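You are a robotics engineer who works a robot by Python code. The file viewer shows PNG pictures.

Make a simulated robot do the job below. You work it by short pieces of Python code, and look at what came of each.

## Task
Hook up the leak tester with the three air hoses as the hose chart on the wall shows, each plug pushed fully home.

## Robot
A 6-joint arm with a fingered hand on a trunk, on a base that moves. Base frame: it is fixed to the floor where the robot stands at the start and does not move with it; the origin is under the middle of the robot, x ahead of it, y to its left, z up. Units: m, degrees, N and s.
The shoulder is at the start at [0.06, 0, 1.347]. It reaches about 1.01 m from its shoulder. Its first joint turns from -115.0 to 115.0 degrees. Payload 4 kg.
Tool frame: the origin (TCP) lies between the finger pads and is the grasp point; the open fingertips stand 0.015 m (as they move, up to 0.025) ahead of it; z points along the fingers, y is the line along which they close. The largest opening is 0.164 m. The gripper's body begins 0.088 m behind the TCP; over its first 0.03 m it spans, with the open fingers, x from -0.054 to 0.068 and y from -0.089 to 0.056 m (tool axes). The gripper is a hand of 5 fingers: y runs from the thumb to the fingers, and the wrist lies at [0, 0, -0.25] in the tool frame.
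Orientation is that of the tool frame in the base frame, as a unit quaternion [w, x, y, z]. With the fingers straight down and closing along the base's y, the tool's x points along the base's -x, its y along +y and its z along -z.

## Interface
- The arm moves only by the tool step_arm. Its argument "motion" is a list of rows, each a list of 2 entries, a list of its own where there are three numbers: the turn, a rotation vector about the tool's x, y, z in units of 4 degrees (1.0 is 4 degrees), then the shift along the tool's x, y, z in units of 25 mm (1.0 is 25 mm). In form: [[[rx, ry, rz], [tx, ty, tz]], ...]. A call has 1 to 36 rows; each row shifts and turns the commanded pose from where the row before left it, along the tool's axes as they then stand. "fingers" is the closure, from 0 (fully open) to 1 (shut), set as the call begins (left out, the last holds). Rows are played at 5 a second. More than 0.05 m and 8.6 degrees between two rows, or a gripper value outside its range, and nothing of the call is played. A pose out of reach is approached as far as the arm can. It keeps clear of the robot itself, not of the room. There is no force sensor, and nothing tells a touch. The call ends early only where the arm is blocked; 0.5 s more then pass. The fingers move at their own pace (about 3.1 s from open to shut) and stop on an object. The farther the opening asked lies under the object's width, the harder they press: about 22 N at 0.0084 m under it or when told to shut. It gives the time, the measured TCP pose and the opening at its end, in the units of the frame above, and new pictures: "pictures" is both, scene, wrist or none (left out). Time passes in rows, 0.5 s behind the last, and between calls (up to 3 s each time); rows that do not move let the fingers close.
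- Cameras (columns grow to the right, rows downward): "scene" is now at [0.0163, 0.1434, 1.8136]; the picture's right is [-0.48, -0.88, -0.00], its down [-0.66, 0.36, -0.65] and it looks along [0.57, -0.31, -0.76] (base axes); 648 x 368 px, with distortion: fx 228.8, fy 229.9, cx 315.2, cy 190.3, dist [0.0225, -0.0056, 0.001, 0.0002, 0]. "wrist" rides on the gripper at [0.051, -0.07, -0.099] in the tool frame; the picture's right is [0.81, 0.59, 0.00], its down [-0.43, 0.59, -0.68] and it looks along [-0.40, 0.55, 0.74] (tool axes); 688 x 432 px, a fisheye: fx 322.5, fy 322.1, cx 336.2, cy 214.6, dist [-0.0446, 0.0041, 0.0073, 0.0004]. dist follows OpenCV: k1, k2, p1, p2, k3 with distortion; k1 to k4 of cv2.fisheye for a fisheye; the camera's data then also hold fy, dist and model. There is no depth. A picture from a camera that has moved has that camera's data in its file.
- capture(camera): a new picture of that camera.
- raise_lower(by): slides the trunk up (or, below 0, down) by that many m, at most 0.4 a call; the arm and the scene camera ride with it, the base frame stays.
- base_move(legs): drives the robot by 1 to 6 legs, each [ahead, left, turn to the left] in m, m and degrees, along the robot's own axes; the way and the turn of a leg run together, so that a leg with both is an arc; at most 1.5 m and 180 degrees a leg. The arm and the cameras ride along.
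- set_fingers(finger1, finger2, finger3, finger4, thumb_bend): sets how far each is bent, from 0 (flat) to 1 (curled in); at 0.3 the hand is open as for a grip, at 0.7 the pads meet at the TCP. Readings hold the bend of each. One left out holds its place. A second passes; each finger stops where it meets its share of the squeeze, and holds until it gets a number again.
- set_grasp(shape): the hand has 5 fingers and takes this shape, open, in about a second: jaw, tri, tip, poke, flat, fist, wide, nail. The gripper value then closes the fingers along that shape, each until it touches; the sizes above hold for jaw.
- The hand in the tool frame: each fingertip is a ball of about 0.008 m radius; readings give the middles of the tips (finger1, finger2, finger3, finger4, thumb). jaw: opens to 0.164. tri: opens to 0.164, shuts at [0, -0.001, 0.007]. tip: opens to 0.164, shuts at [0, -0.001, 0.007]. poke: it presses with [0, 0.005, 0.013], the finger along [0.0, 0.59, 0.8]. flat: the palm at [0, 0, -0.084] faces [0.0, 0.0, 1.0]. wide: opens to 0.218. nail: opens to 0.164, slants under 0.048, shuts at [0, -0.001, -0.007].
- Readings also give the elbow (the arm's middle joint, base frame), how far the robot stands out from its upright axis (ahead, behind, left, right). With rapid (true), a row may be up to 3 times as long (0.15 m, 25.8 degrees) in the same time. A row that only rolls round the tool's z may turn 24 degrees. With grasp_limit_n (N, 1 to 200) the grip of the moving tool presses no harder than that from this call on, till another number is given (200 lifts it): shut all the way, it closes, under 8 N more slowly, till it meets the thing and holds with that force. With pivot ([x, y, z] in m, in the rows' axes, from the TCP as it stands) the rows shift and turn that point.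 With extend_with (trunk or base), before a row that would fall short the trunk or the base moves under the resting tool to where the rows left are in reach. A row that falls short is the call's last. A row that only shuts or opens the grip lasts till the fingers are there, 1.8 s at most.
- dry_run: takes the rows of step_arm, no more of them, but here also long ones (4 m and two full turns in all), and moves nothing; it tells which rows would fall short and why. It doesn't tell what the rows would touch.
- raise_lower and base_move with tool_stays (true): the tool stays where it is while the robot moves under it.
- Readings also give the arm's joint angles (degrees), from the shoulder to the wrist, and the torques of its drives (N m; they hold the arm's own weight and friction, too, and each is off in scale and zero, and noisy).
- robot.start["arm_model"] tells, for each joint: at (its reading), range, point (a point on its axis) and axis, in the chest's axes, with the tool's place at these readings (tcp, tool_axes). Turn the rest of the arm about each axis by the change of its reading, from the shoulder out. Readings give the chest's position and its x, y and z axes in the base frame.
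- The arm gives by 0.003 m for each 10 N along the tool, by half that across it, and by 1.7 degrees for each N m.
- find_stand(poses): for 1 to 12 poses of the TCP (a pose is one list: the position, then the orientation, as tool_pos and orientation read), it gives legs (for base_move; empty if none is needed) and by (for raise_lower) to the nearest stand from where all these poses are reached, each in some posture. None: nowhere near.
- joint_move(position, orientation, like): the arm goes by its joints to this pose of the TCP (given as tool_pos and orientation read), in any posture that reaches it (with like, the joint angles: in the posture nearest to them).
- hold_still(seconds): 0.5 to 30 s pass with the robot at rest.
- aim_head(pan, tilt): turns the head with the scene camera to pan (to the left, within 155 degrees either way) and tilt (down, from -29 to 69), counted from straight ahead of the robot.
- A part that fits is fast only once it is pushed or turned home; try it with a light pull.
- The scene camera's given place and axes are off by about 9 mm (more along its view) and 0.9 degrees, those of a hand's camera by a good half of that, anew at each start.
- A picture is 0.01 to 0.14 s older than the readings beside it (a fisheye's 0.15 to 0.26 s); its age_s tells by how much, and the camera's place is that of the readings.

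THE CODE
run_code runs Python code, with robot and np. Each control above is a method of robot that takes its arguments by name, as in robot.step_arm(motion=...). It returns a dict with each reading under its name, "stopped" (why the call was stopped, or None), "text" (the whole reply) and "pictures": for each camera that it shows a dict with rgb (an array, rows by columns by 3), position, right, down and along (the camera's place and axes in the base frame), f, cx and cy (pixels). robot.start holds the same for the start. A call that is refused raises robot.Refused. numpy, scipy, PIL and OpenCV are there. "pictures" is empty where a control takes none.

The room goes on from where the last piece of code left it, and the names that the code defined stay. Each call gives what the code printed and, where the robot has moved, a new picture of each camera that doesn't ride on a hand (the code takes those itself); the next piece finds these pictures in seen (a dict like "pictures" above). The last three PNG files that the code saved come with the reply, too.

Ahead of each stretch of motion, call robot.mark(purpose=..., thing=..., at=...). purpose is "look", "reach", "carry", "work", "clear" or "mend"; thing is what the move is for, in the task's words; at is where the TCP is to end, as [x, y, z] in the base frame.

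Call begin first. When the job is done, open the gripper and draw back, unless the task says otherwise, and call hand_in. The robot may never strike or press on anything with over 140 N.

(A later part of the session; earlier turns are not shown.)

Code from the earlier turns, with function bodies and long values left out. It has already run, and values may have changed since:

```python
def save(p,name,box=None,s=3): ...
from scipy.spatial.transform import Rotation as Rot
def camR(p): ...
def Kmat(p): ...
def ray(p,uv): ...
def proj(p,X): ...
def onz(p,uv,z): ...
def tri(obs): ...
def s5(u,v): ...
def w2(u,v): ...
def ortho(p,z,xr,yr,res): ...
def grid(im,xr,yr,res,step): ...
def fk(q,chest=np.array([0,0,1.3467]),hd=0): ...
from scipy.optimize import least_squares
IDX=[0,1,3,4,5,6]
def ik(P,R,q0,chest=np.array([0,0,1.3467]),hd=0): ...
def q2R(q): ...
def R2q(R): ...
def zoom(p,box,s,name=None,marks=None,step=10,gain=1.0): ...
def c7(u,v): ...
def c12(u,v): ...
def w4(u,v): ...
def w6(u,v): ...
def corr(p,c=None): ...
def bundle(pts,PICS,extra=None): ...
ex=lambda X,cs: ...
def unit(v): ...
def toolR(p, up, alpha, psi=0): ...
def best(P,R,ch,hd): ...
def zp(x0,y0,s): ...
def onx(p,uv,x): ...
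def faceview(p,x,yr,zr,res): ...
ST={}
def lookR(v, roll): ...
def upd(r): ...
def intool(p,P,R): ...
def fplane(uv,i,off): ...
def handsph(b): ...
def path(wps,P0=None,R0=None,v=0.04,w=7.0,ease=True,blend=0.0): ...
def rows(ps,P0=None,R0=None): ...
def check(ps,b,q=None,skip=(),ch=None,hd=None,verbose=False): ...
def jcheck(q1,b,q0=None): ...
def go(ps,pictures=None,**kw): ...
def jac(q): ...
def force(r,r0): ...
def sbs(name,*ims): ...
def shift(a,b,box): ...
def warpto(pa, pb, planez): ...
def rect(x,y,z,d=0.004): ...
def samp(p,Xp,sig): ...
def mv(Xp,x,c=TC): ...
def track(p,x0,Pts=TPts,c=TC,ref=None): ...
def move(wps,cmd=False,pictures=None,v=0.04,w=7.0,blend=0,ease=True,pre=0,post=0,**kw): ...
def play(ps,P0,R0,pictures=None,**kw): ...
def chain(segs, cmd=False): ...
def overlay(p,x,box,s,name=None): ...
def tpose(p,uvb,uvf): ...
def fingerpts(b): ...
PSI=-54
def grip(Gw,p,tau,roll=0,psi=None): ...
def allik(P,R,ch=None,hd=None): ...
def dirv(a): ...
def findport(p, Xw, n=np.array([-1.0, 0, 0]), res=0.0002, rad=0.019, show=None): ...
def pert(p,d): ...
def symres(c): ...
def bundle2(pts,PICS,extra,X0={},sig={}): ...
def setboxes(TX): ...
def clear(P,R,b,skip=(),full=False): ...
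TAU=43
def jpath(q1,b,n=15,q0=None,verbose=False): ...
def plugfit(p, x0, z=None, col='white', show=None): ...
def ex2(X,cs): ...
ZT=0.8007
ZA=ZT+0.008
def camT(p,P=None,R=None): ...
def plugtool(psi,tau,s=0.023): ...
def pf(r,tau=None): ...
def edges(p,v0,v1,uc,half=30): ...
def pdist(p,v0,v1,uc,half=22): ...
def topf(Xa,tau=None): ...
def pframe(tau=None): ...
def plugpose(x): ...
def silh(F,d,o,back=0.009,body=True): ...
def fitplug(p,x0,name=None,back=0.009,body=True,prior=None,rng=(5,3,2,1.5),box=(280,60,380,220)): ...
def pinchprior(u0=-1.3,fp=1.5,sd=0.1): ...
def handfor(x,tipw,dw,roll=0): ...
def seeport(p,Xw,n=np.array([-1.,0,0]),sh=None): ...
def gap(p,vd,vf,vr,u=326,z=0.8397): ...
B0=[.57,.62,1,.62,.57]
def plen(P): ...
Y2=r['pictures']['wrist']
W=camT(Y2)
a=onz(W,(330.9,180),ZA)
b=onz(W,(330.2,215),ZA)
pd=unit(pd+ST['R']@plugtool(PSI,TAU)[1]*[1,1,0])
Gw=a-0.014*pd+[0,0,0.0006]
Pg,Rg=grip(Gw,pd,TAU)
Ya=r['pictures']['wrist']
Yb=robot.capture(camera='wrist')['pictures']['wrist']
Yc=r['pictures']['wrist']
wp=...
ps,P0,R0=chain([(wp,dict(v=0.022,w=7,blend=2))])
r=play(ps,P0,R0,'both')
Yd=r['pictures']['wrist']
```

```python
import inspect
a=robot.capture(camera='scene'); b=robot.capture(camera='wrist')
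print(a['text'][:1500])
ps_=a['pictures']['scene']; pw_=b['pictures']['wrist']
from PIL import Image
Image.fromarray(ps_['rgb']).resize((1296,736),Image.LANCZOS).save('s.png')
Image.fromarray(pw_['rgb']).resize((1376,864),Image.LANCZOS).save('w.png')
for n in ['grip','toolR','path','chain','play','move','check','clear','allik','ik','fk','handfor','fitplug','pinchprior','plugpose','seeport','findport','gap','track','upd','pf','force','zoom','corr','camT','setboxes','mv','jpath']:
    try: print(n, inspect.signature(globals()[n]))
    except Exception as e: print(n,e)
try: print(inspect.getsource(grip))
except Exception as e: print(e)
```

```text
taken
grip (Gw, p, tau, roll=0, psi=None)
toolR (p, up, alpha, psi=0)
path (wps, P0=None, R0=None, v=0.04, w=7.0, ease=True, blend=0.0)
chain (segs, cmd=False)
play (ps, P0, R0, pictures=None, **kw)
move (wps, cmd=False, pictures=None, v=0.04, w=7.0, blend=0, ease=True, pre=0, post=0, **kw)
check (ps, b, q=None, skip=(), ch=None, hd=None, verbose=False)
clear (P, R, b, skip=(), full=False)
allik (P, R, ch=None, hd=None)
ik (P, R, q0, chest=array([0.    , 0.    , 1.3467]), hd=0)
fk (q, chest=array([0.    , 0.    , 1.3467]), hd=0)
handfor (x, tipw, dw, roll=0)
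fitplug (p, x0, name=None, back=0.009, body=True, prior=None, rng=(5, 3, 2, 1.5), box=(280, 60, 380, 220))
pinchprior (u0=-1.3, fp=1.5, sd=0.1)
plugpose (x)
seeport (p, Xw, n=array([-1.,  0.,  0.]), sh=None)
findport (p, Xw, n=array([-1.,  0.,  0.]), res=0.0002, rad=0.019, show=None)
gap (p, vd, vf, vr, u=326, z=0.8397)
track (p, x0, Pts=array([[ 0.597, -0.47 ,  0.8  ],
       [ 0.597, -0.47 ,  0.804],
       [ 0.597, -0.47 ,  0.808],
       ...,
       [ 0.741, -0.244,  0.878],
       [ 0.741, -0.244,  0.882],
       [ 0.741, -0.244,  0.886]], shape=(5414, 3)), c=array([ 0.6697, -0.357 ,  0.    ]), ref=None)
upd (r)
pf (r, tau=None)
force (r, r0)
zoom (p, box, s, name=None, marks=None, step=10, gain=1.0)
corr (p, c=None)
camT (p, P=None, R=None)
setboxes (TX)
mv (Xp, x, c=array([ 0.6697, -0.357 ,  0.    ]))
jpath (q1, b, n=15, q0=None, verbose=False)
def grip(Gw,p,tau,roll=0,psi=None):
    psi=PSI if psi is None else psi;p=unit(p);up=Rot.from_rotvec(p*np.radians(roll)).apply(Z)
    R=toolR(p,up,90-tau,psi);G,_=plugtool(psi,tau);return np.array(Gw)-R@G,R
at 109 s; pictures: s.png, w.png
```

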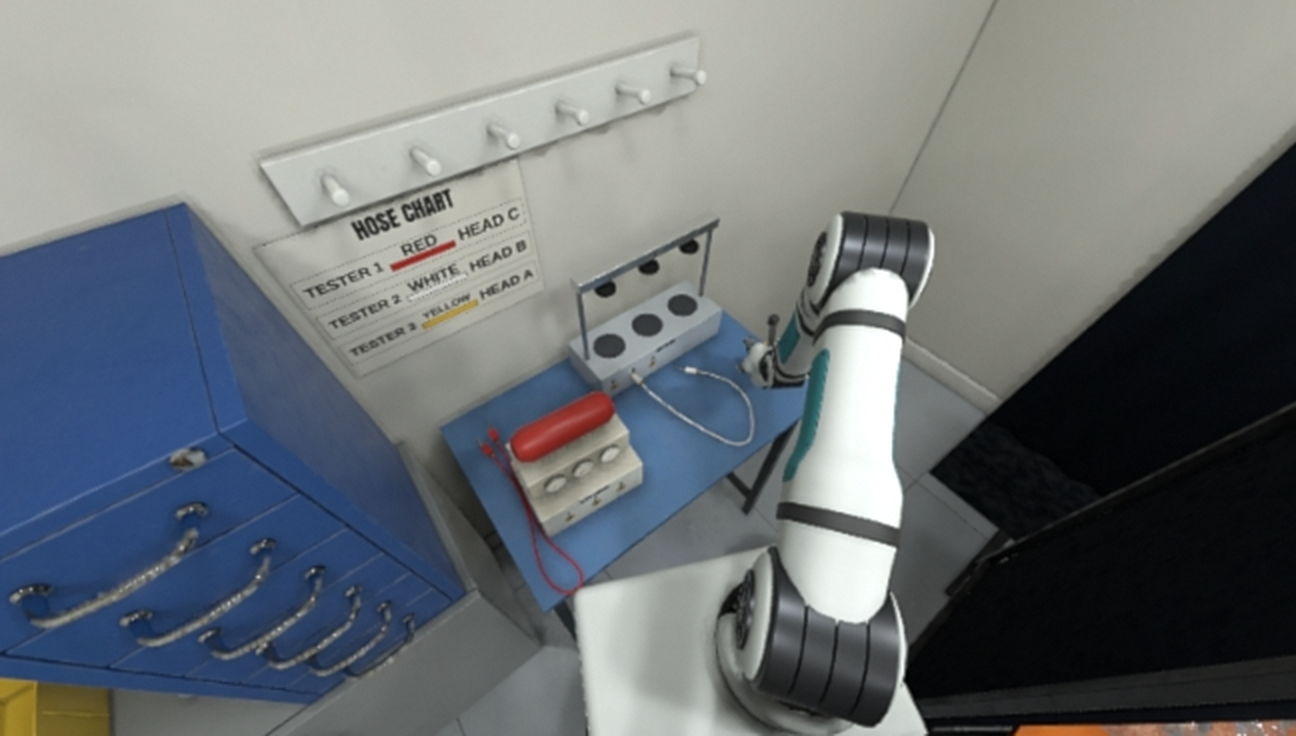

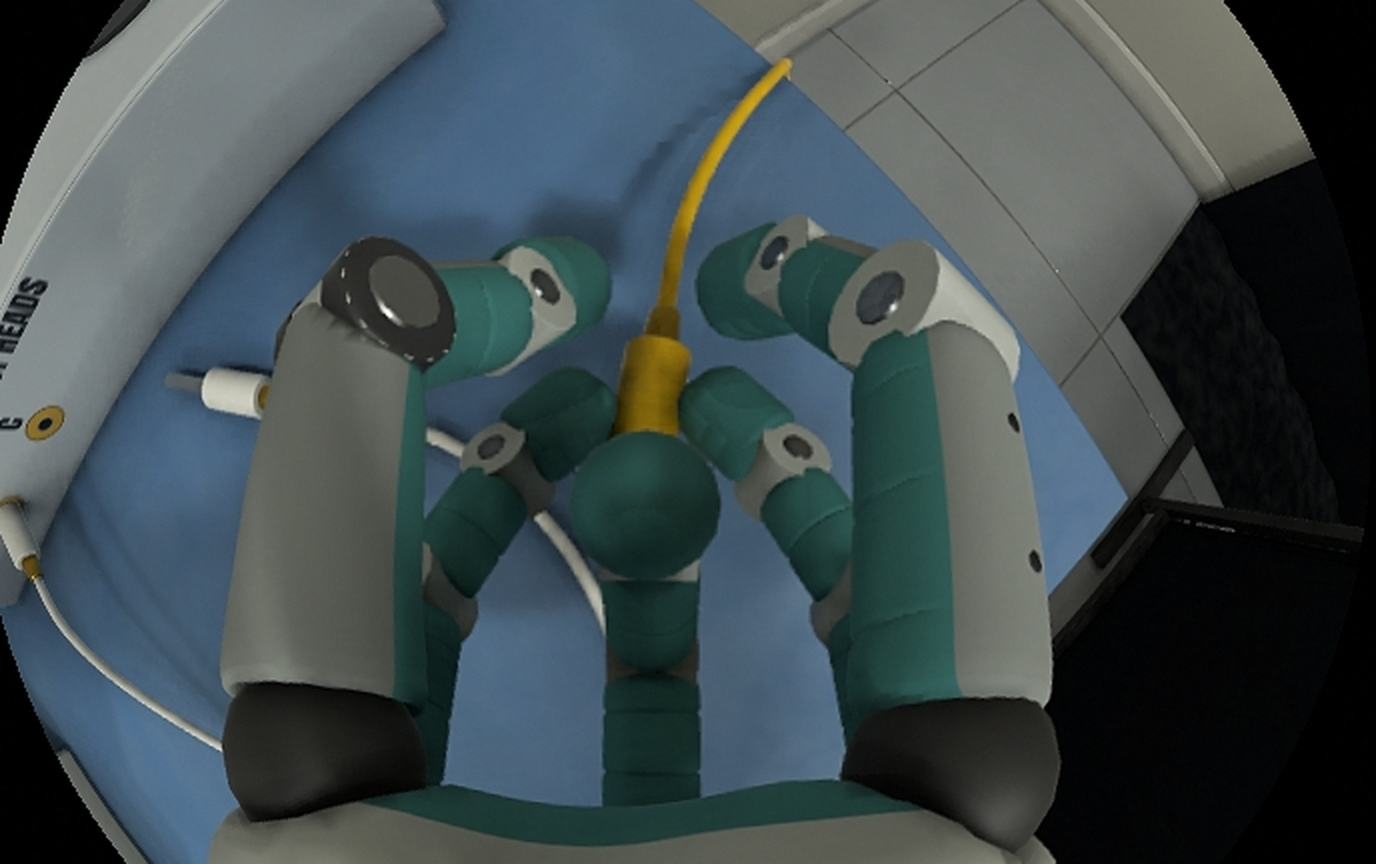

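```python
bh=[.6,.66,1,.66,.6]
W=corr(ps_)
wh=np.array([onz(W,np.array(u)/2,ZT+0.003) for u in [(660,398),(680,417),(700,430),(720,441),(740,445),(752,432),(752,415),(745,396),(730,382),(712,374)]]);print(wh[:,:2].round(3).tolist())
for G in [(0.58,-0.42),(0.56,-0.39),(0.60,-0.40),(0.62,-0.42),(0.60,-0.52)]:
  for d in (60,75,90,100):
    Gw=np.array([*G,ZA+0.001])
    P,R=grip(Gw,dirv(d-180),43);a=allik(P,R);c=clear(P,R,bh,skip=('table',))
    P2,R2=grip(Gw,dirv(d),43);b=allik(P2,R2);c2=clear(P2,R2,B0,skip=('table',))
    print(G,d,'rev',[list(map(int,q[IDX])) for q in a],c,'| fwd',[list(map(int,q[IDX])) for q in b],c2[0])
```

```text
[[0.722, -0.449], [0.65, -0.452], [0.594, -0.465], [0.544, -0.482], [0.509, -0.511], [0.516, -0.559], [0.549, -0.593], [0.598, -0.62], [0.652, -0.621], [0.699, -0.603]]
(0.58, -0.42) 60 rev [[-13, 67, 100, 120, -48, 127], [-13, 67, 100, -60, 48, -53]] (-0.047, 'tank', 'wrist') | fwd [[29, 68, 96, 53, 51, -17], [29, 68, 96, -127, -51, 163]] 0.1044
(0.58, -0.42) 75 rev [[-14, 65, 108, 102, -44, 133], [-14, 65, 108, -78, 44, -47]] (-0.0333, 'tup', 'wrist') | fwd [[26, 70, 89, 41, 58, -16], [26, 70, 88, -139, -58, 164]] 0.1078
(0.58, -0.42) 90 rev [[-14, 64, 115, 80, -43, 142], [-14, 64, 115, -100, 43, -38]] (-0.0169, 'tup', 'wrist') | fwd [[23, 73, 81, 30, 64, -17], [23, 73, 81, -150, -64, 163]] 0.1086
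(0.58, -0.42) 100 rev [[-13, 63, 119, 65, -44, 147], [-13, 63, 119, -115, 44, -33]] (0.0067, 'tup', 'wrist') | fwd [[21, 75, 76, 24, 68, -19], [21, 75, 76, -156, -68, 161]] 0.1059
(0.56, -0.39) 60 rev [[-17, 66, 105, 120, -47, 131], [-17, 66, 105, -60, 47, -49]] (-0.0502, 'tank', 'wrist') | fwd [[28, 66, 103, 57, 48, -23], [28, 66, 103, -123, -48, 157]] 0.0773
(0.56, -0.39) 75 rev [[-18, 64, 112, 102, -44, 138], [-18, 64, 112, -78, 44, -42]] (-0.0318, 'tup', 'wrist') | fwd [[26, 68, 96, 43, 54, -20], [26, 68, 96, -137, -54, 160]] 0.0819
(0.56, -0.39) 90 rev [[-18, 63, 119, 81, -43, 147], [-18, 63, 119, -99, 43, -33]] (-0.0126, 'tlow', 'palm') | fwd [[22, 70, 89, 32, 60, -20], [22, 70, 89, -148, -60, 160]] 0.0809
(0.56, -0.39) 100 rev [[-17, 63, 123, 66, -45, 152], [-17, 63, 123, -114, 45, -28]] (-0.0068, 'tlow', 'palm') | fwd [[20, 72, 85, 26, 63, -21], [20, 72, 85, -154, -63, 159]] 0.0782
(0.6, -0.4) 60 rev [[-16, 68, 97, 124, -50, 125], [-16, 68, 97, -56, 50, -55]] (-0.068, 'tank', 'wrist') | fwd [[25, 68, 97, 56, 50, -17], [25, 68, 97, -124, -50, 163]] 0.0824
(0.6, -0.4) 75 rev [[-17, 65, 105, 107, -45, 130], [-17, 65, 105, -73, 45, -50]] (-0.0481, 'tank', 'wrist') | fwd [[23, 70, 89, 43, 57, -15], [23, 70, 89, -137, -57, 165]] 0.0858
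(0.6, -0.4) 90 rev [[-17, 64, 112, 86, -43, 139], [-17, 64, 112, -94, 43, -41]] (-0.0399, 'tup', 'wrist') | fwd [[20, 73, 81, 33, 63, -16], [20, 73, 81, -147, -63, 164]] 0.0866
(0.6, -0.4) 100 rev [[-16, 63, 117, 71, -43, 145], [-16, 63, 117, -109, 43, -35]] (-0.0185, 'tup', 'wrist') | fwd [[18, 75, 76, 26, 68, -18], [18, 75, 76, -154, -68, 162]] 0.0839
(0.62, -0.42) 60 rev [[-14, 69, 92, 125, -52, 121], [-14, 69, 92, -55, 52, -59]] (-0.046, 'tank', 'wrist') | fwd [[25, 69, 92, 54, 52, -13], [25, 69, 91, -126, -52, 167]] 0.1002
(0.62, -0.42) 75 rev [[-15, 67, 101, 108, -46, 126], [-15, 67, 101, -72, 46, -54]] (-0.0639, 'tank', 'wrist') | fwd [[23, 72, 83, 42, 60, -12], [23, 72, 83, -138, -60, 168]] 0.1035
(0.62, -0.42) 90 rev [[-15, 65, 109, 87, -42, 134], [-15, 65, 109, -93, 42, -46]] (-0.0343, 'tup', 'wrist') | fwd [[20, 76, 74, 31, 67, -13], [20, 76, 74, -149, -67, 167]] 0.1044
(0.62, -0.42) 100 rev [[-14, 64, 113, 72, -42, 140], [-14, 64, 113, -108, 42, -40]] (-0.0288, 'tup', 'wrist') | fwd [[18, 78, 69, 26, 72, -16], [18, 78, 69, -154, -72, 164]] 0.1017
(0.6, -0.52) 60 rev [[-3, 70, 90, 116, -49, 117], [-3, 70, 90, -64, 49, -63]] (0.0502, 'tup', 'wrist') | fwd [[33, 75, 76, 43, 61, -7]] 0.155
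(0.6, -0.52) 75 rev [[-3, 67, 99, 98, -43, 124], [-3, 67, 99, -82, 43, -56]] (0.0376, 'tank', 'wrist') | fwd [[30, 80, 65, 33, 70, -8], [30, 80, 65, -147, -70, 172]] 0.151
(0.6, -0.52) 90 rev [[-1, 65, 107, 75, -40, 133], [-1, 65, 107, -105, 40, -47]] (0.0381, 'tup', 'wrist') | fwd [[27, 84, 55, 25, 79, -12], [27, 84, 55, -155, -79, 168]] 0.1387
(0.6, -0.52) 100 rev [[1, 64, 111, 58, -40, 138], [1, 64, 111, -122, 40, -42]] (0.0477, 'tup', 'wrist') | fwd [] 0.1325
at 109 s; pictures: none, as the robot has not moved
```

```python
for G in [(0.53,-0.36),(0.54,-0.37),(0.525,-0.345),(0.535,-0.35)]:
  for d in (100,108,115):
    Gw=np.array([*G,ZA+0.001])
    P,R=grip(Gw,dirv(d-180),43);a=allik(P,R);c=clear(P,R,bh,skip=('table',));c1=clear(P,R,B0,skip=('table',))
    P2,R2=grip(Gw,dirv(d),43);b=allik(P2,R2);c2=clear(P2,R2,B0,skip=('table',))
    print(G,d,'rev',[list(map(int,q[IDX])) for q in a],c,c1[0],'| fwd',[list(map(int,q[IDX])) for q in b],c2[0])
def ikpos(P,qw,q0,ch=None,hd=None):
    ch=ST['ch'] if ch is None else ch;hd=ST['hd'] if hd is None else hd
    def full(x):return np.array([x[0],x[1],0,x[2],*qw])
    s=least_squares(lambda x:(fk(full(x),ch,hd)[0]-P)*1000,np.array(q0)[[0,1,3]]);return full(s.x)
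p,r_,_=fk(ST['q'],ST['ch'],ST['hd']);print('fk err',(p-ST['P'])*1000,np.degrees(Rot.from_matrix(r_@ST['R'].T).as_rotvec()))
```

```text
(0.53, -0.36) 100 rev [[-22, 63, 127, 66, -46, 159], [-22, 63, 127, -114, 46, -21]] (0.0034, 'tlow', 'palm') 0.0034 | fwd [[20, 69, 94, 27, 58, -24], [20, 69, 94, -153, -58, 156]] 0.0552
(0.53, -0.36) 108 rev [[-20, 64, 130, 55, -50, 161], [-20, 64, 130, -125, 50, -19]] (0.0119, 'tlow', 'palm') 0.0116 | fwd [[18, 69, 91, 23, 60, -25], [18, 69, 91, -157, -60, 155]] 0.0552
(0.53, -0.36) 115 rev [[-18, 65, 133, 46, -54, 162], [-18, 65, 133, -134, 54, -18]] (0.0202, 'tlow', 'f4') 0.0161 | fwd [[15, 70, 89, 19, 62, -27], [16, 70, 89, -161, -62, 153]] 0.0535
(0.54, -0.37) 100 rev [[-20, 63, 126, 66, -46, 156], [-20, 63, 126, -114, 46, -24]] (0.0018, 'tlow', 'palm') 0.0018 | fwd [[20, 70, 91, 27, 60, -23], [20, 70, 91, -153, -60, 157]] 0.0612
(0.54, -0.37) 108 rev [[-19, 64, 129, 55, -49, 159], [-19, 64, 129, -125, 49, -21]] (0.0085, 'tlow', 'palm') 0.0085 | fwd [[18, 70, 88, 22, 62, -25], [18, 70, 88, -158, -62, 155]] 0.0604
(0.54, -0.37) 115 rev [[-16, 64, 131, 45, -53, 160], [-16, 64, 131, -135, 53, -20]] (0.0149, 'tlow', 'palm') 0.0149 | fwd [[16, 71, 86, 18, 64, -26], [16, 71, 86, -162, -64, 154]] 0.0605
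(0.525, -0.345) 100 rev [[-25, 64, 128, 68, -46, 160], [-25, 63, 128, -112, 46, -20]] (0.0053, 'tlow', 'f4') 0.0019 | fwd [[19, 68, 97, 29, 56, -25], [19, 68, 97, -151, -56, 155]] 0.0449
(0.525, -0.345) 108 rev [[-24, 64, 131, 57, -50, 163], [-24, 64, 131, -123, 50, -17]] (0.012, 'tlow', 'f4') 0.0069 | fwd [[17, 69, 94, 24, 59, -26], [17, 69, 94, -156, -59, 154]] 0.0433
(0.525, -0.345) 115 rev [[-22, 65, 133, 48, -54, 164], [-22, 65, 133, -132, 54, -16]] (0.0175, 'tlow', 'f4') 0.0111 | fwd [[15, 69, 92, 20, 60, -27], [15, 69, 92, -160, -60, 153]] 0.0404
(0.535, -0.35) 100 rev [[-24, 63, 127, 69, -46, 158], [-24, 63, 127, -111, 46, -22]] (-0.0046, 'tlow', 'palm') -0.0047 | fwd [[19, 68, 95, 29, 57, -24], [19, 68, 95, -151, -57, 156]] 0.044
(0.535, -0.35) 108 rev [[-23, 64, 130, 58, -49, 161], [-23, 64, 130, -122, 49, -19]] (0.0049, 'tlow', 'f4') 0.0016 | fwd [[16, 69, 92, 24, 60, -25], [16, 69, 92, -156, -60, 155]] 0.044
(0.535, -0.35) 115 rev [[-21, 64, 132, 48, -53, 162], [-21, 64, 132, -132, 53, -18]] (0.0109, 'tlow', 'f4') 0.0058 | fwd [[14, 70, 90, 19, 62, -26], [14, 70, 90, -161, -62, 154]] 0.0427
fk err [0.3866 0.1073 1.7286] [-0.0023 -0.1427 -0.0354]
at 109 s; pictures: none, as the robot has not moved
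```

```python
Gy=np.array([0.532,-0.365,ZA+0.001]);dy=114
Pl,Rl=grip(Gy,dirv(dy-180),43)
Ph=Pl+[0,0,0.022]
qe=[q for q in allik(Ph,Rl) if q[5]<0][0];qe,_=ik(Ph,Rl,qe,ST['ch'],ST['hd'])
q0=ST['q'].copy();P0,R0=ST['P'].copy(),ST['R'].copy();off=fk(q0,ST['ch'],ST['hd'])[0]-P0
def ss(t):t=np.clip(t,0,1);return t*t*(3-2*t)
N=22;ps=[];q=q0
for i in range(1,N+1):
    t=i/N;s=ss(t);sw=ss(t/0.9)
    P=P0+(Ph-P0)*s+np.array([-0.01,0,0.075])*np.sin(np.pi*t**0.85)**1.0
    q=ikpos(P,q0[4:]+(qe[4:]-q0[4:])*sw,q);R=fk(q,ST['ch'],ST['hd'])[1];ps.append((P,R))
    G_,M_=pframe();f=R@M_[:,0];l=R@M_[:,1]
    print(i,P.round(3),q[IDX].round(0),'yaw',round(np.degrees(np.arctan2(f[1],f[0]))),'pitch',round(np.degrees(np.arcsin(f[2]))),'roll',round(np.degrees(np.arcsin(l[2]))),clear(P,R,bh))
ps[-1]=(Ph,Rl)
rs=rows(ps,P0,R0);print(max(np.linalg.norm(r[0])*4 for r in rs),max(np.linalg.norm(r[1])*25 for r in rs))
print(robot.dry_run(motion=rs)['text'])
```

```text
1 [ 0.627 -0.675  0.889] [ 27.  57. 104. 163.  25. -27.] yaw -43 pitch 0 roll -1 (0.0708, 'table', 'f2')
2 [ 0.624 -0.669  0.901] [ 28.  55. 106. 160.  23. -23.] yaw -44 pitch -1 roll -2 (0.0828, 'table', 'f2')
3 [ 0.619 -0.661  0.911] [ 28.  52. 107. 157.  20. -16.] yaw -45 pitch -3 roll -4 (0.0925, 'table', 'f2')
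4 [ 0.615 -0.649  0.92 ] [ 27.  50. 109. 151.  17.  -8.] yaw -47 pitch -6 roll -7 (0.1002, 'table', 'f2')
5 [ 0.609 -0.636  0.926] [ 27.  47. 110. 145.  13.   2.] yaw -50 pitch -10 roll -8 (0.1064, 'table', 'f2')
6 [ 0.603 -0.62   0.931] [ 25.  45. 111. 138.   8.  13.] yaw -52 pitch -14 roll -9 (0.1111, 'table', 'f2')
7 [ 0.597 -0.602  0.934] [ 23.  43. 113. 130.   3.  26.] yaw -56 pitch -18 roll -7 (0.1145, 'table', 'f2')
8 [ 0.591 -0.583  0.935] [ 21.  42. 114. 122.  -2.  39.] yaw -61 pitch -21 roll -5 (0.1166, 'table', 'f2')
9 [ 0.584 -0.563  0.935] [ 17.  41. 116. 113.  -8.  53.] yaw -66 pitch -22 roll -1 (0.1173, 'table', 'f2')
10 [ 0.577 -0.542  0.933] [ 13.  40. 118. 105. -14.  67.] yaw -71 pitch -21 roll 3 (0.1151, 'table', 'f4')
11 [ 0.571 -0.52   0.93 ] [  9.  41. 120.  96. -20.  82.] yaw -74 pitch -18 roll 6 (0.1109, 'table', 'f4')
12 [ 0.565 -0.499  0.925] [  4.  41. 123.  87. -26.  96.] yaw -76 pitch -14 roll 8 (0.1057, 'table', 'f4')
13 [ 0.558 -0.478  0.92 ] [ -0.  43. 126.  79. -31. 109.] yaw -76 pitch -9 roll 9 (0.0961, 'tank', 'wrist')
14 [ 0.553 -0.458  0.913] [ -4.  45. 129.  72. -36. 121.] yaw -75 pitch -5 roll 8 (0.0792, 'tup', 'palm')
15 [ 0.547 -0.439  0.905] [ -7.  47. 132.  65. -41. 132.] yaw -74 pitch -2 roll 6 (0.0628, 'tup', 'palm')
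16 [ 0.543 -0.421  0.897] [-10.  49. 134.  59. -45. 142.] yaw -72 pitch 0 roll 4 (0.0564, 'tup', 'palm')
17 [ 0.539 -0.405  0.888] [-12.  51. 136.  54. -48. 150.] yaw -71 pitch 1 roll 2 (0.0539, 'tup', 'palm')
18 [ 0.535 -0.391  0.878] [-14.  53. 137.  50. -50. 156.] yaw -70 pitch 1 roll 0 (0.0462, 'tlow', 'f4')
19 [ 0.533 -0.38   0.869] [-15.  55. 137.  48. -52. 159.] yaw -68 pitch 1 roll -1 (0.0348, 'tlow', 'f4')
20 [ 0.531 -0.371  0.859] [-16.  57. 137.  47. -52. 160.] yaw -67 pitch 1 roll -1 (0.0265, 'tlow', 'f4')
21 [ 0.531 -0.366  0.849] [-17.  59. 136.  47. -52. 160.] yaw -66 pitch 0 roll 0 (0.0224, 'tlow', 'f4')
22 [ 0.532 -0.364  0.84 ] [-18.  60. 135.  47. -52. 160.] yaw -66 pitch 0 roll 0 (0.0203, 'tlow', 'f4')
5.271271875251113 22.634869284077563
every row is in reach
fingertips at the last pose, as now bent (base frame): [[0.526, -0.39, 0.853], [0.521, -0.37, 0.831], [0.526, -0.35, 0.889], [0.548, -0.358, 0.831], [0.556, -0.377, 0.852]]
at 112 s; pictures: scene
```

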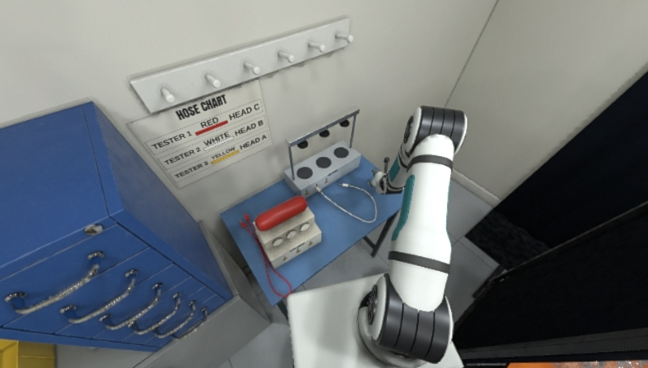

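```python
robot.mark(purpose='mend',thing='yellow hose: draw its hanging end back onto the table',at=Ph.tolist())
r=play(ps,P0,R0,pictures='both')
pw=r['pictures']['wrist'];Image.fromarray(pw['rgb']).resize((1376,864),Image.LANCZOS).save('w.png')
zoom(r['pictures']['scene'],(220,120,440,320),5,'s.png',step=20)
print(ST['ch'])
```

```text
t 117.2 stop None P [ 0.5334 -0.3643  0.843 ] err mm [ 1.8 -0.1  2.8] deg [ 0.1 -0.3 -0.3] q [-17.3  59.5   0.  135.   47.4 -51.9 160.2] 
   tq [0.68, -18.84, -0.38, 1.13, 0.12, -0.82, -0.2] bend [0.6, 0.68, 1.0, 0.66, 0.61] w 0.0186
[ 0.152  -0.1476  1.2818]
at 117 s; pictures: scene, w.png, s.png
```

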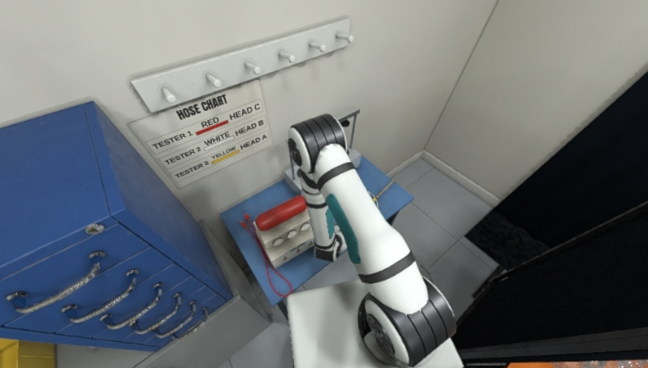

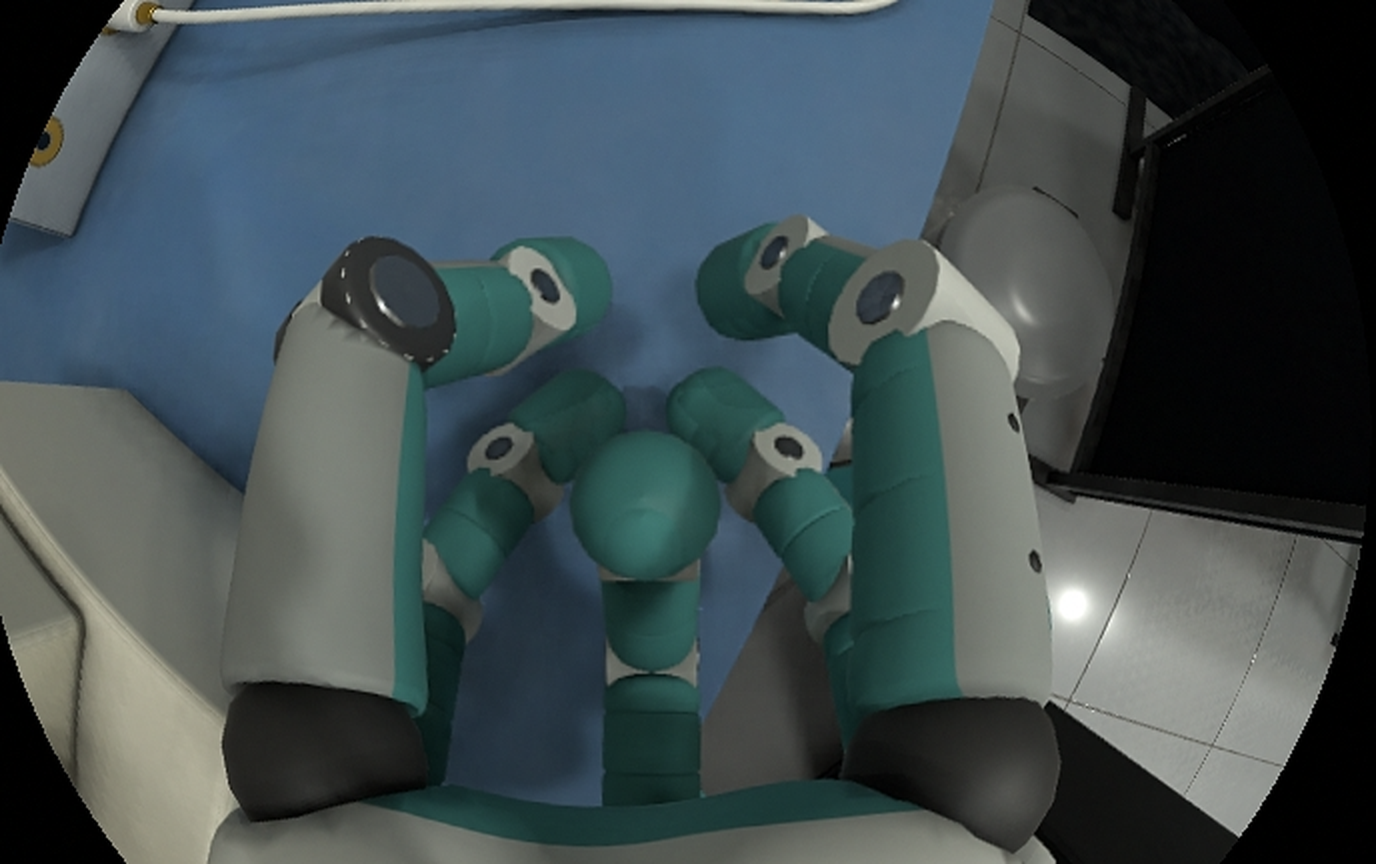

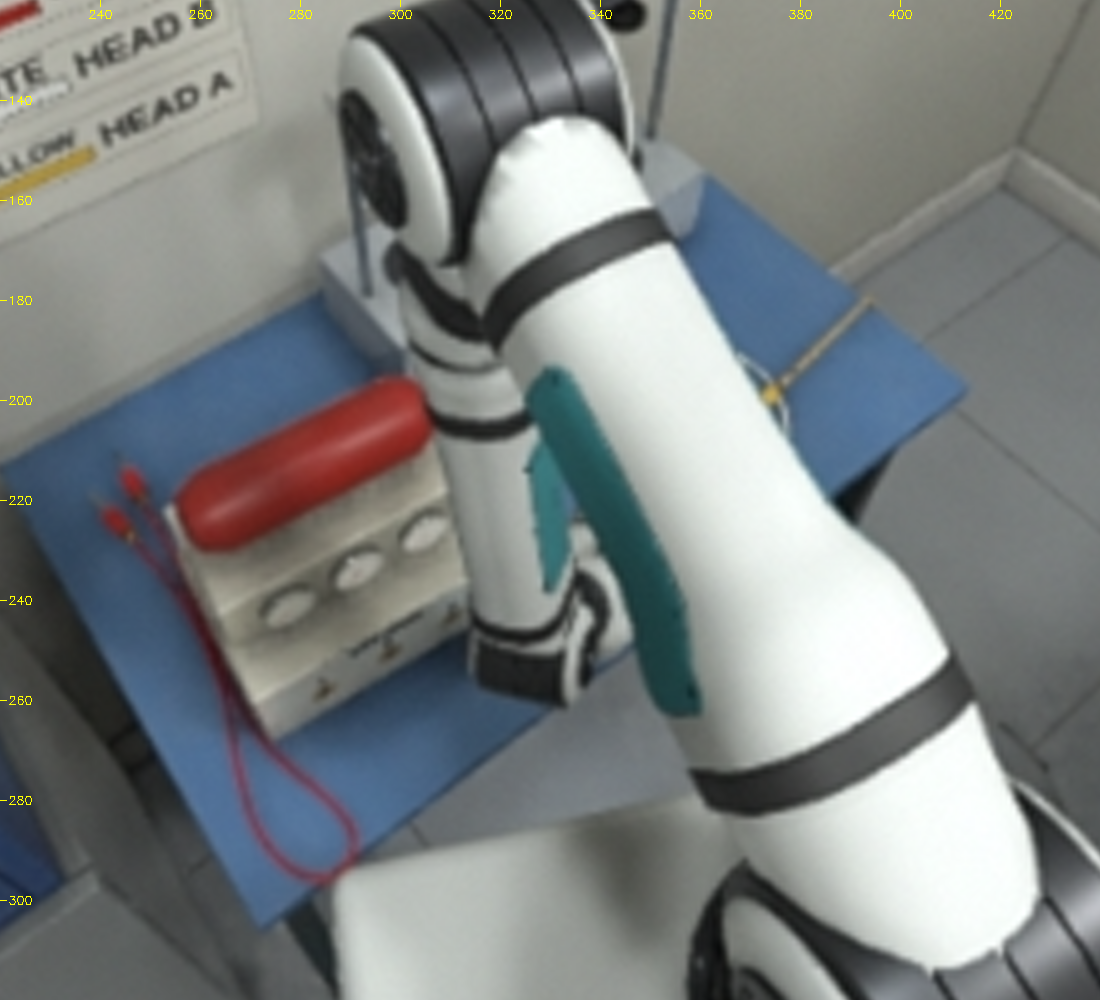

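```python
a=robot.capture(camera='scene');p1=a['pictures']['scene']
zoom(p1,(340,150,430,230),12,'s.png',step=10)
zoom(r['pictures']['scene'],(340,150,430,230),12,'s0.png',step=10)
W=corr(p1)
for u in [(374,199),(395,180.5)]:print(onz(W,u,ZA))
```

```text
[ 0.5883 -0.6174  0.8087]
[ 0.6043 -0.7895  0.8087]
at 118 s; pictures: s.png, s0.png
```

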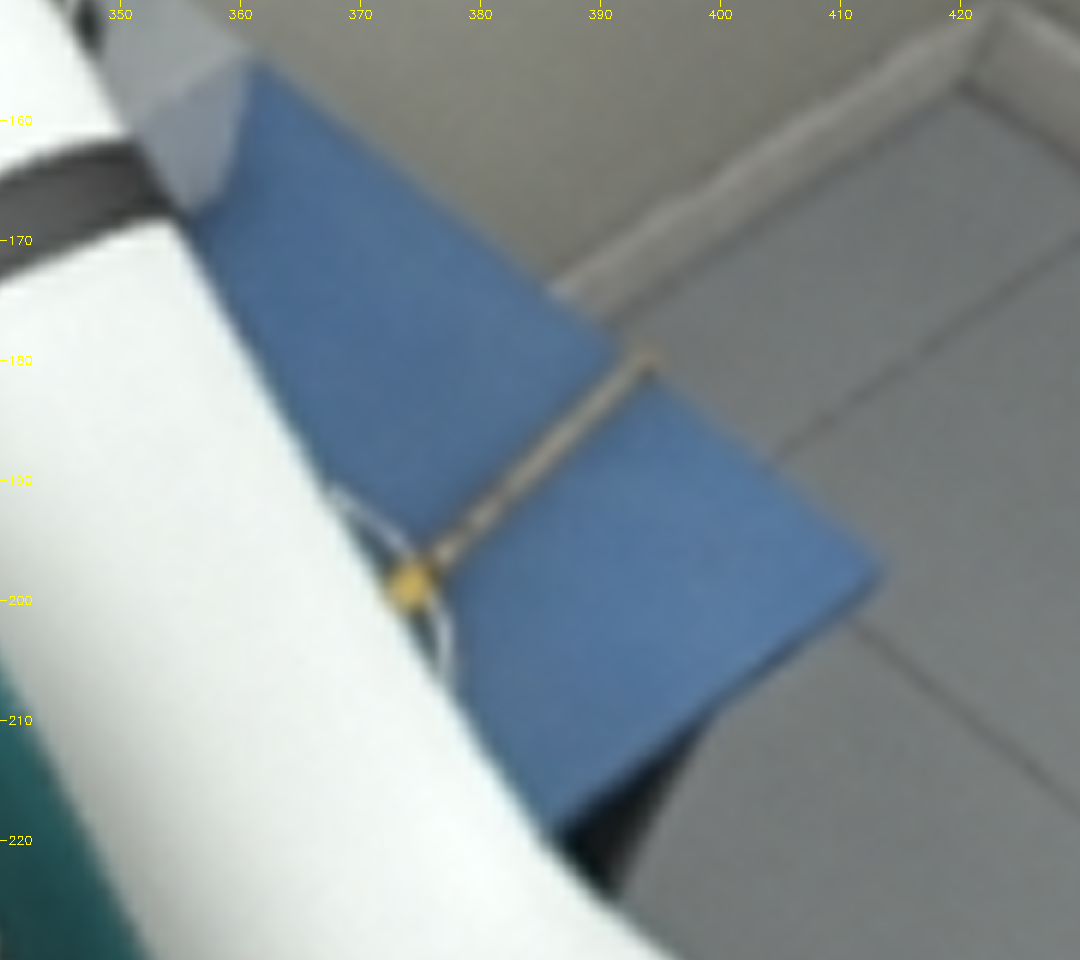

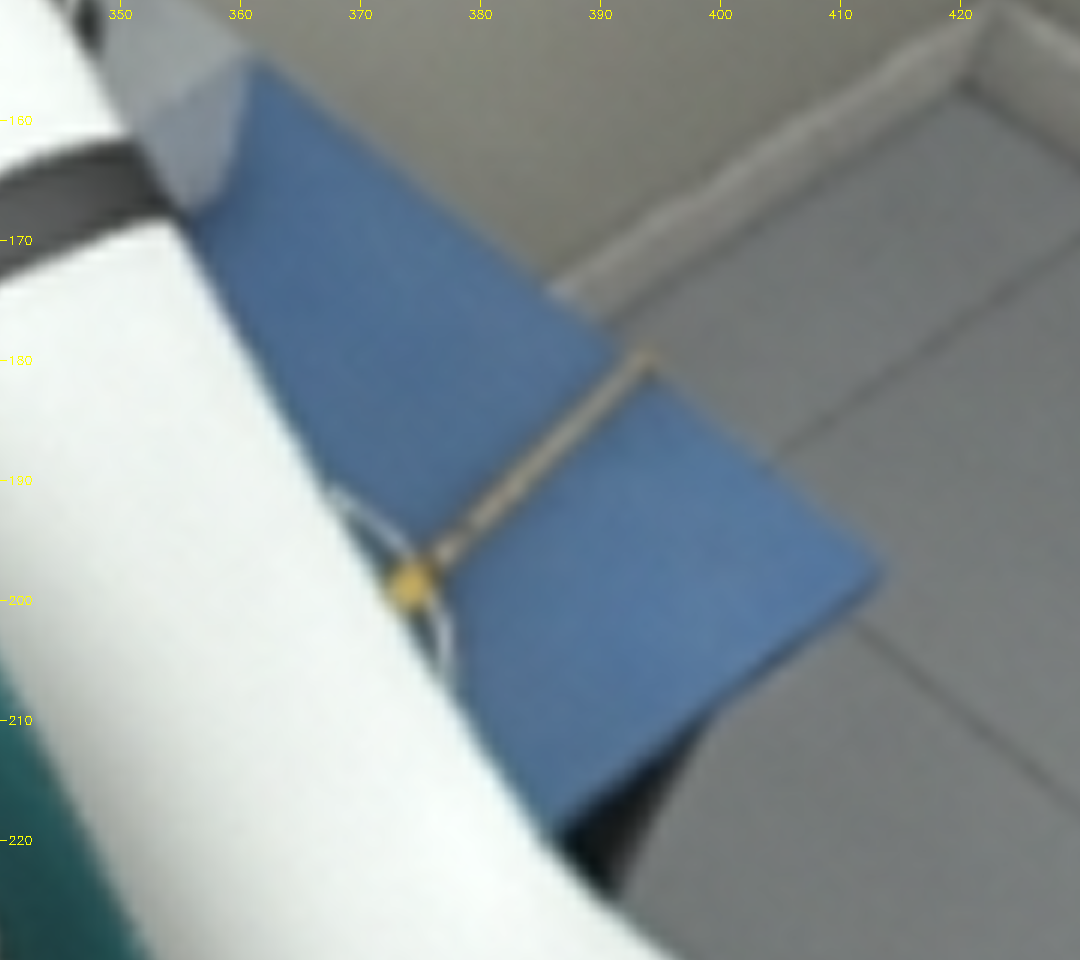

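```python
for b in (0.5,0.55,0.58,0.6,0.62,0.64,0.66,0.68,0.7,0.72,0.75,0.8,0.9,1.0):print(b,(fingerpts(b)*1000).round(1).tolist())
G1=np.array([0.590,-0.630,ZA])
for tau in (0,10,20,30):
    P,R=grip(G1,dirv(97),tau);print(tau,P,allik(P,R),allik(P,R,ch=ST['ch']+[0,0,0.065]))
```

```text
0.5 [[44.0, -93.0], [68.4, -44.1], [57.1, -13.8], [49.5, 9.3]]
0.55 [[44.0, -93.0], [66.6, -43.5], [48.6, -15.8], [39.5, 7.0]]
0.58 [[44.0, -93.0], [61.6, -42.0], [43.4, -14.5], [33.3, 7.0]]
0.6 [[44.0, -93.0], [58.3, -41.0], [39.9, -13.6], [29.1, 7.0]]
0.62 [[44.0, -93.0], [55.0, -40.0], [36.4, -12.7], [25.0, 7.0]]
0.64 [[44.0, -93.0], [51.6, -39.0], [33.0, -11.8], [20.8, 7.0]]
0.66 [[44.0, -93.0], [48.3, -38.0], [29.5, -10.9], [16.7, 7.0]]
0.68 [[44.0, -93.0], [45.0, -37.0], [26.0, -10.0], [12.5, 7.0]]
0.7 [[44.0, -93.0], [43.6, -37.6], [23.3, -11.6], [8.9, 4.4]]
0.72 [[44.0, -93.0], [42.1, -38.2], [20.6, -13.2], [5.4, 1.8]]
0.75 [[44.0, -93.0], [40.0, -39.2], [16.6, -15.7], [0.0, -2.2]]
0.8 [[44.0, -93.0], [36.4, -40.8], [9.9, -19.8], [-8.9, -8.8]]
0.9 [[44.0, -93.0], [33.5, -42.0], [1.7, -27.0], [-17.7, -26.2]]
1.0 [[44.0, -93.0], [33.5, -42.0], [-3.0, -33.6], [-20.5, -46.6]]
0 [ 0.5894 -0.6249  0.8155] [array([25., 67.,  0., 80.,  0., 33., -3.])] [array([25., 76.,  0., 73.,  0., 31., -3.])]
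10 [ 0.5895 -0.6262  0.8163] [array([ 27.,  72.,   0.,  69.,   7.,  48., -10.])] [array([ 27.,  82.,   0.,  61.,   7.,  46., -10.])]
20 [ 0.5897 -0.6276  0.8168] [array([ 29.,  79.,   0.,  55.,  11.,  63., -13.])] [array([ 29.,  90.,   0.,  44.,  11.,  64., -13.])]
30 [ 0.5899 -0.629   0.8171] [] []
at 118 s; pictures: none, as the robot has not moved
```

```python
def wristpath(Pe,Re,qe,N,arc,P0=None,q0=None,b=B0,verbose=False,pw=0.85,fw=0.92):
    q0=ST['q'].copy() if q0 is None else q0;P0=ST['P'].copy() if P0 is None else P0
    qe,e=ik(Pe,Re,qe,ST['ch'],ST['hd']);assert e<1
    ps=[];q=q0;w=(9,)
    for i in range(1,N+1):
        t=i/N;P=P0+(Pe-P0)*ss(t)+np.array(arc)*np.sin(np.pi*t**pw)
        q=ikpos(P,q0[4:]+(qe[4:]-q0[4:])*ss(t/fw),q);R=fk(q,ST['ch'],ST['hd'])[1];ps.append((P,R));c=clear(P,R,b)
        if c[0]<w[0]:w=c+(i,)
        if verbose:print(i,P.round(3),q[IDX].round(0),c)
    ps[-1]=(Pe,Re);rs=rows(ps,P0,ST['R'])
    print('clear',w,'max step deg',round(max(np.linalg.norm(r[0])*4 for r in rs),1),'mm',round(max(np.linalg.norm(r[1])*25 for r in rs)),'qe',qe.round(0))
    return ps
Pe,Re=grip(np.array([0.590,-0.628,ZA+0.042]),dirv(97),0)
bq=[.56,.63,1,.63,.56]
ps=wristpath(Pe,Re,np.array([25,67,0,80,0,33,-3.]),32,[0,0,0.04],b=bq,verbose=True)
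```

```text
1 [ 0.534 -0.365  0.85 ] [-17.  58. 136.  47. -52. 160.] (0.0174, 'tlow', 'f4')
2 [ 0.534 -0.367  0.855] [-16.  57. 136.  47. -51. 158.] (0.019, 'tlow', 'f4')
3 [ 0.535 -0.371  0.86 ] [-15.  56. 137.  46. -49. 155.] (0.0223, 'tlow', 'f4')
4 [ 0.536 -0.375  0.864] [-13.  54. 137.  45. -48. 152.] (0.027, 'tlow', 'f4')
5 [ 0.537 -0.381  0.868] [-11.  52. 137.  44. -45. 148.] (0.033, 'tlow', 'f4')
6 [ 0.539 -0.388  0.872] [ -9.  50. 137.  42. -43. 143.] (0.04, 'tlow', 'f4')
7 [ 0.54  -0.396  0.875] [ -6.  49. 137.  41. -40. 137.] (0.0476, 'tlow', 'f4')
8 [ 0.542 -0.405  0.878] [ -4.  47. 137.  39. -36. 131.] (0.0561, 'table', 'f4')
9 [ 0.544 -0.414  0.881] [ -1.  46. 136.  37. -33. 124.] (0.0583, 'table', 'f4')
10 [ 0.546 -0.424  0.883] [  2.  45. 135.  35. -29. 117.] (0.0603, 'table', 'f4')
11 [ 0.549 -0.435  0.885] [  5.  44. 134.  32. -25. 109.] (0.0621, 'table', 'f4')
12 [ 0.551 -0.446  0.887] [  8.  43. 132.  30. -20. 101.] (0.0636, 'table', 'f4')
13 [ 0.554 -0.458  0.888] [ 10.  43. 130.  28. -16.  93.] (0.065, 'table', 'f4')
14 [ 0.556 -0.469  0.889] [ 12.  43. 128.  25. -12.  85.] (0.0661, 'table', 'f4')
15 [ 0.559 -0.482  0.889] [ 15.  43. 125.  23.  -7.  76.] (0.067, 'table', 'f4')
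16 [ 0.561 -0.494  0.89 ] [ 16.  43. 123.  21.  -3.  68.] (0.0676, 'table', 'f4')
17 [ 0.564 -0.506  0.89 ] [ 18.  44. 120.  18.   2.  60.] (0.068, 'table', 'f4')
18 [ 0.567 -0.518  0.889] [ 19.  45. 116.  16.   6.  52.] (0.0682, 'table', 'f4')
19 [ 0.569 -0.53   0.888] [ 20.  46. 113.  14.  10.  44.] (0.0681, 'table', 'f4')
20 [ 0.572 -0.541  0.887] [ 21.  48. 110.  12.  14.  37.] (0.0677, 'table', 'f4')
21 [ 0.574 -0.552  0.886] [ 22.  49. 106.   9.  18.  30.] (0.067, 'table', 'f4')
22 [ 0.576 -0.563  0.884] [ 23.  50. 103.   8.  21.  23.] (0.0661, 'table', 'f4')
23 [ 0.579 -0.573  0.883] [ 23.  52. 100.   6.  24.  17.] (0.0647, 'table', 'th')
24 [ 0.581 -0.583  0.88 ] [23. 54. 97.  4. 27. 12.] (0.063, 'table', 'th')
25 [ 0.583 -0.591  0.878] [23. 55. 94.  3. 30.  7.] (0.0612, 'table', 'th')
26 [ 0.584 -0.599  0.876] [24. 56. 91.  2. 32.  4.] (0.0591, 'table', 'th')
27 [ 0.586 -0.606  0.873] [24. 58. 89.  1. 33.  1.] (0.0568, 'table', 'f4')
28 [ 0.587 -0.612  0.87 ] [24. 59. 87.  0. 34. -1.] (0.0541, 'table', 'f4')
29 [ 0.588 -0.617  0.867] [24. 60. 86.  0. 35. -3.] (0.0512, 'table', 'f2')
30 [ 0.589 -0.62   0.864] [24. 60. 85.  0. 35. -3.] (0.0481, 'table', 'th')
31 [ 0.589 -0.622  0.861] [24. 61. 84.  0. 35. -3.] (0.0449, 'table', 'th')
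32 [ 0.589 -0.623  0.858] [24. 61. 84.  0. 35. -3.] (0.0416, 'table', 'f1')
clear (0.0174, 'tlow', 'f4', 1) max step deg 9.3 mm 12 qe [24. 61.  0. 84.  0. 35. -3.]
at 118 s; pictures: none, as the robot has not moved
```

```python
ps=wristpath(Pe,Re,np.array([25,67,0,80,0,33,-3.]),36,[0,0,0.035],b=bq,fw=0.96)
robot.mark(purpose='mend',thing='fallen yellow plug',at=Pe.tolist())
P0,R0=ST['P'].copy(),ST['R'].copy()
r=robot.set_fingers(finger1=.56,finger2=.63,finger4=.63,thumb_bend=.56)
r=play(ps,P0,R0,pictures='both')
pw=r['pictures']['wrist'];Image.fromarray(pw['rgb']).resize((1376,864),Image.LANCZOS).save('w.png')
zoom(r['pictures']['scene'],(220,120,440,320),5,'s.png',step=20)
```

```text
clear (0.0173, 'tlow', 'f4', 1) max step deg 7.9 mm 11 qe [24. 61.  0. 84.  0. 35. -3.]
t 127.2 stop None P [ 0.5878 -0.6232  0.8547] err mm [-1.6 -0.3 -2.8] deg [ 0.2  0.2 -0.2] q [24.3 61.5  0.  83.9  0.  34.8 -2.3] 
   tq [0.05, -26.74, -0.28, -6.6, -0.09, 0.03, -0.13] bend [0.56, 0.63, 1.0, 0.63, 0.56] w 0.0276
at 127 s; pictures: scene, w.png, s.png
```

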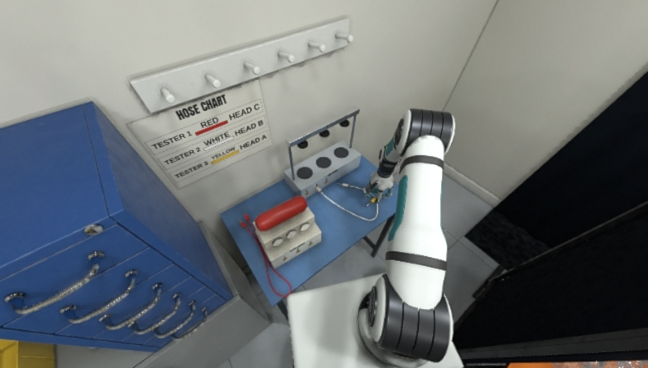

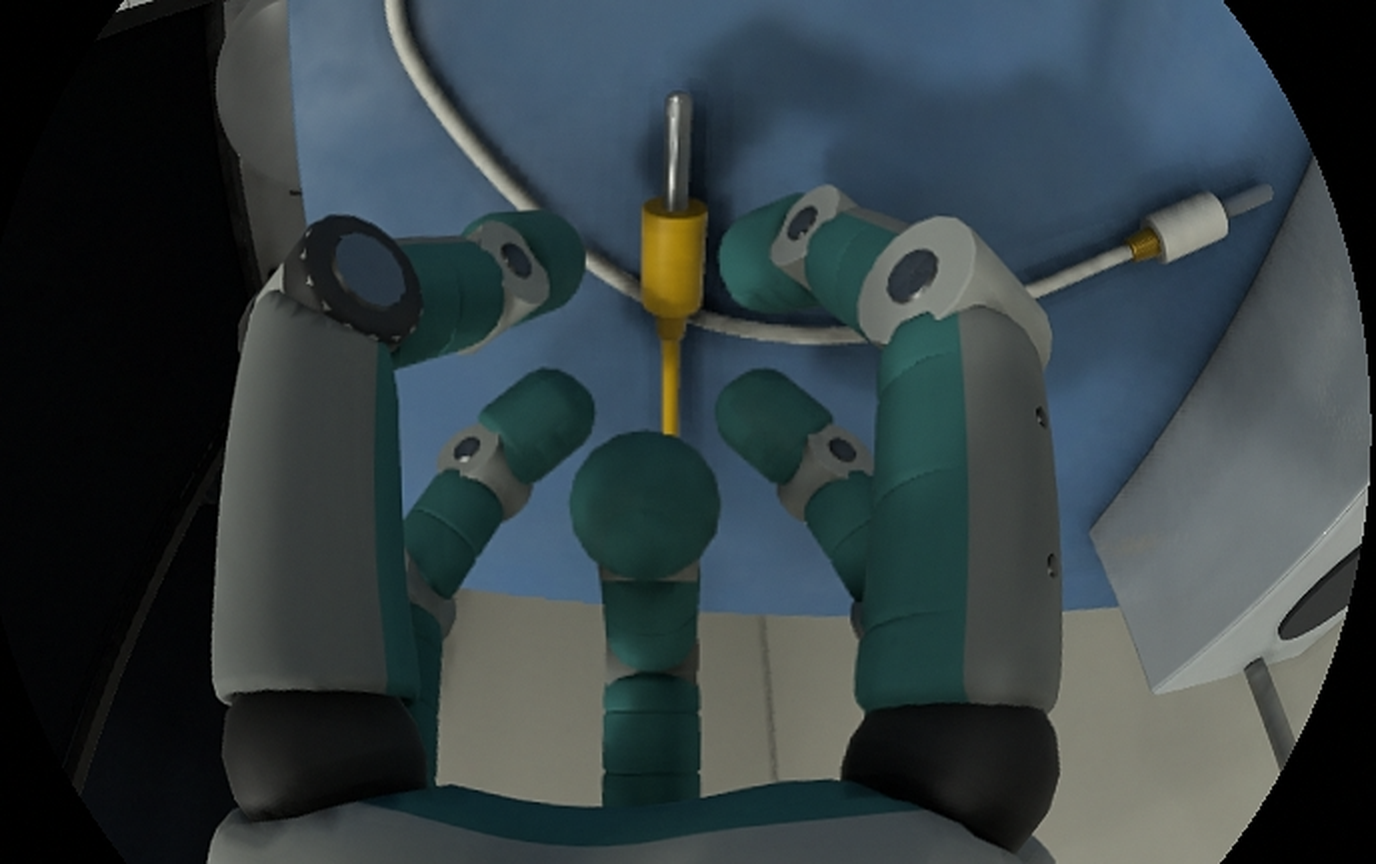

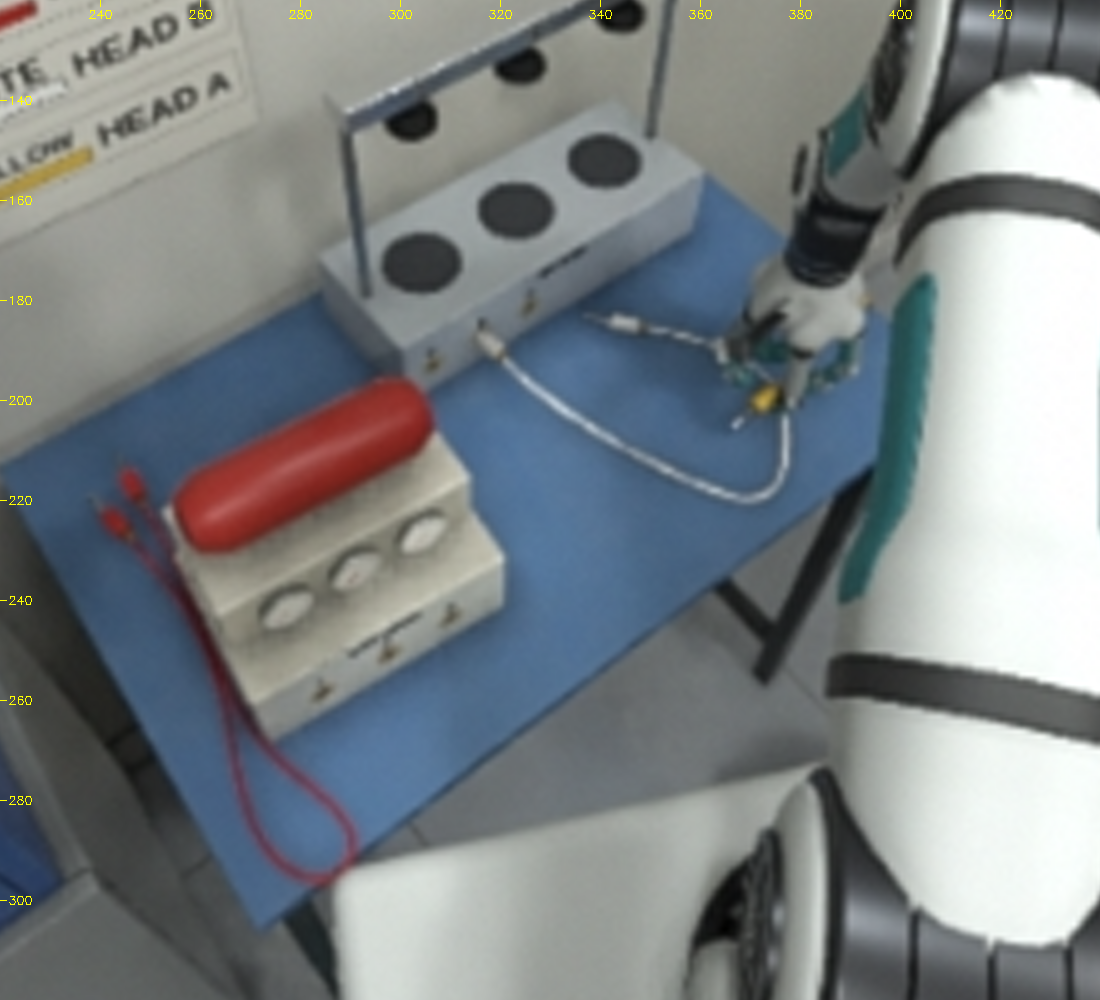

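```python
zoom(pw,(280,35,400,225),6,'z.png',step=10,gain=1.3)
W=corr(pw)
whp=np.array([onz(W,np.array(u)/2,ZT+0.0028) for u in [(395,20),(420,75),(460,135),(520,198),(592,257),(636,289),(697,322),(760,331),(820,335),(860,335),(1040,287),(1120,253)]])
for n,u,z in [('tip',(678,94),ZA),('front',(676,208),ZA),('rear',(672,312),ZA+0.001),('ferrule end',(670,338),ZA+0.001),('hose',(670,430),ZA-0.001)]:print(n,onz(W,np.array(u)/2,z))
print(whp[:,:2].round(4))
```

```text
tip [ 0.5862 -0.5673  0.8087]
front [ 0.5895 -0.5966  0.8087]
rear [ 0.5923 -0.6266  0.8097]
ferrule end [ 0.5928 -0.6351  0.8097]
hose [ 0.5973 -0.6714  0.8077]
[[ 0.5169 -0.5514]
 [ 0.5236 -0.5663]
 [ 0.5341 -0.5826]
 [ 0.55   -0.5997]
 [ 0.5696 -0.6155]
 [ 0.5822 -0.6242]
 [ 0.6002 -0.6329]
 [ 0.6185 -0.6335]
 [ 0.6363 -0.6322]
 [ 0.6483 -0.6303]
 [ 0.7016 -0.6021]
 [ 0.7268 -0.5829]]
at 127 s; pictures: z.png
```

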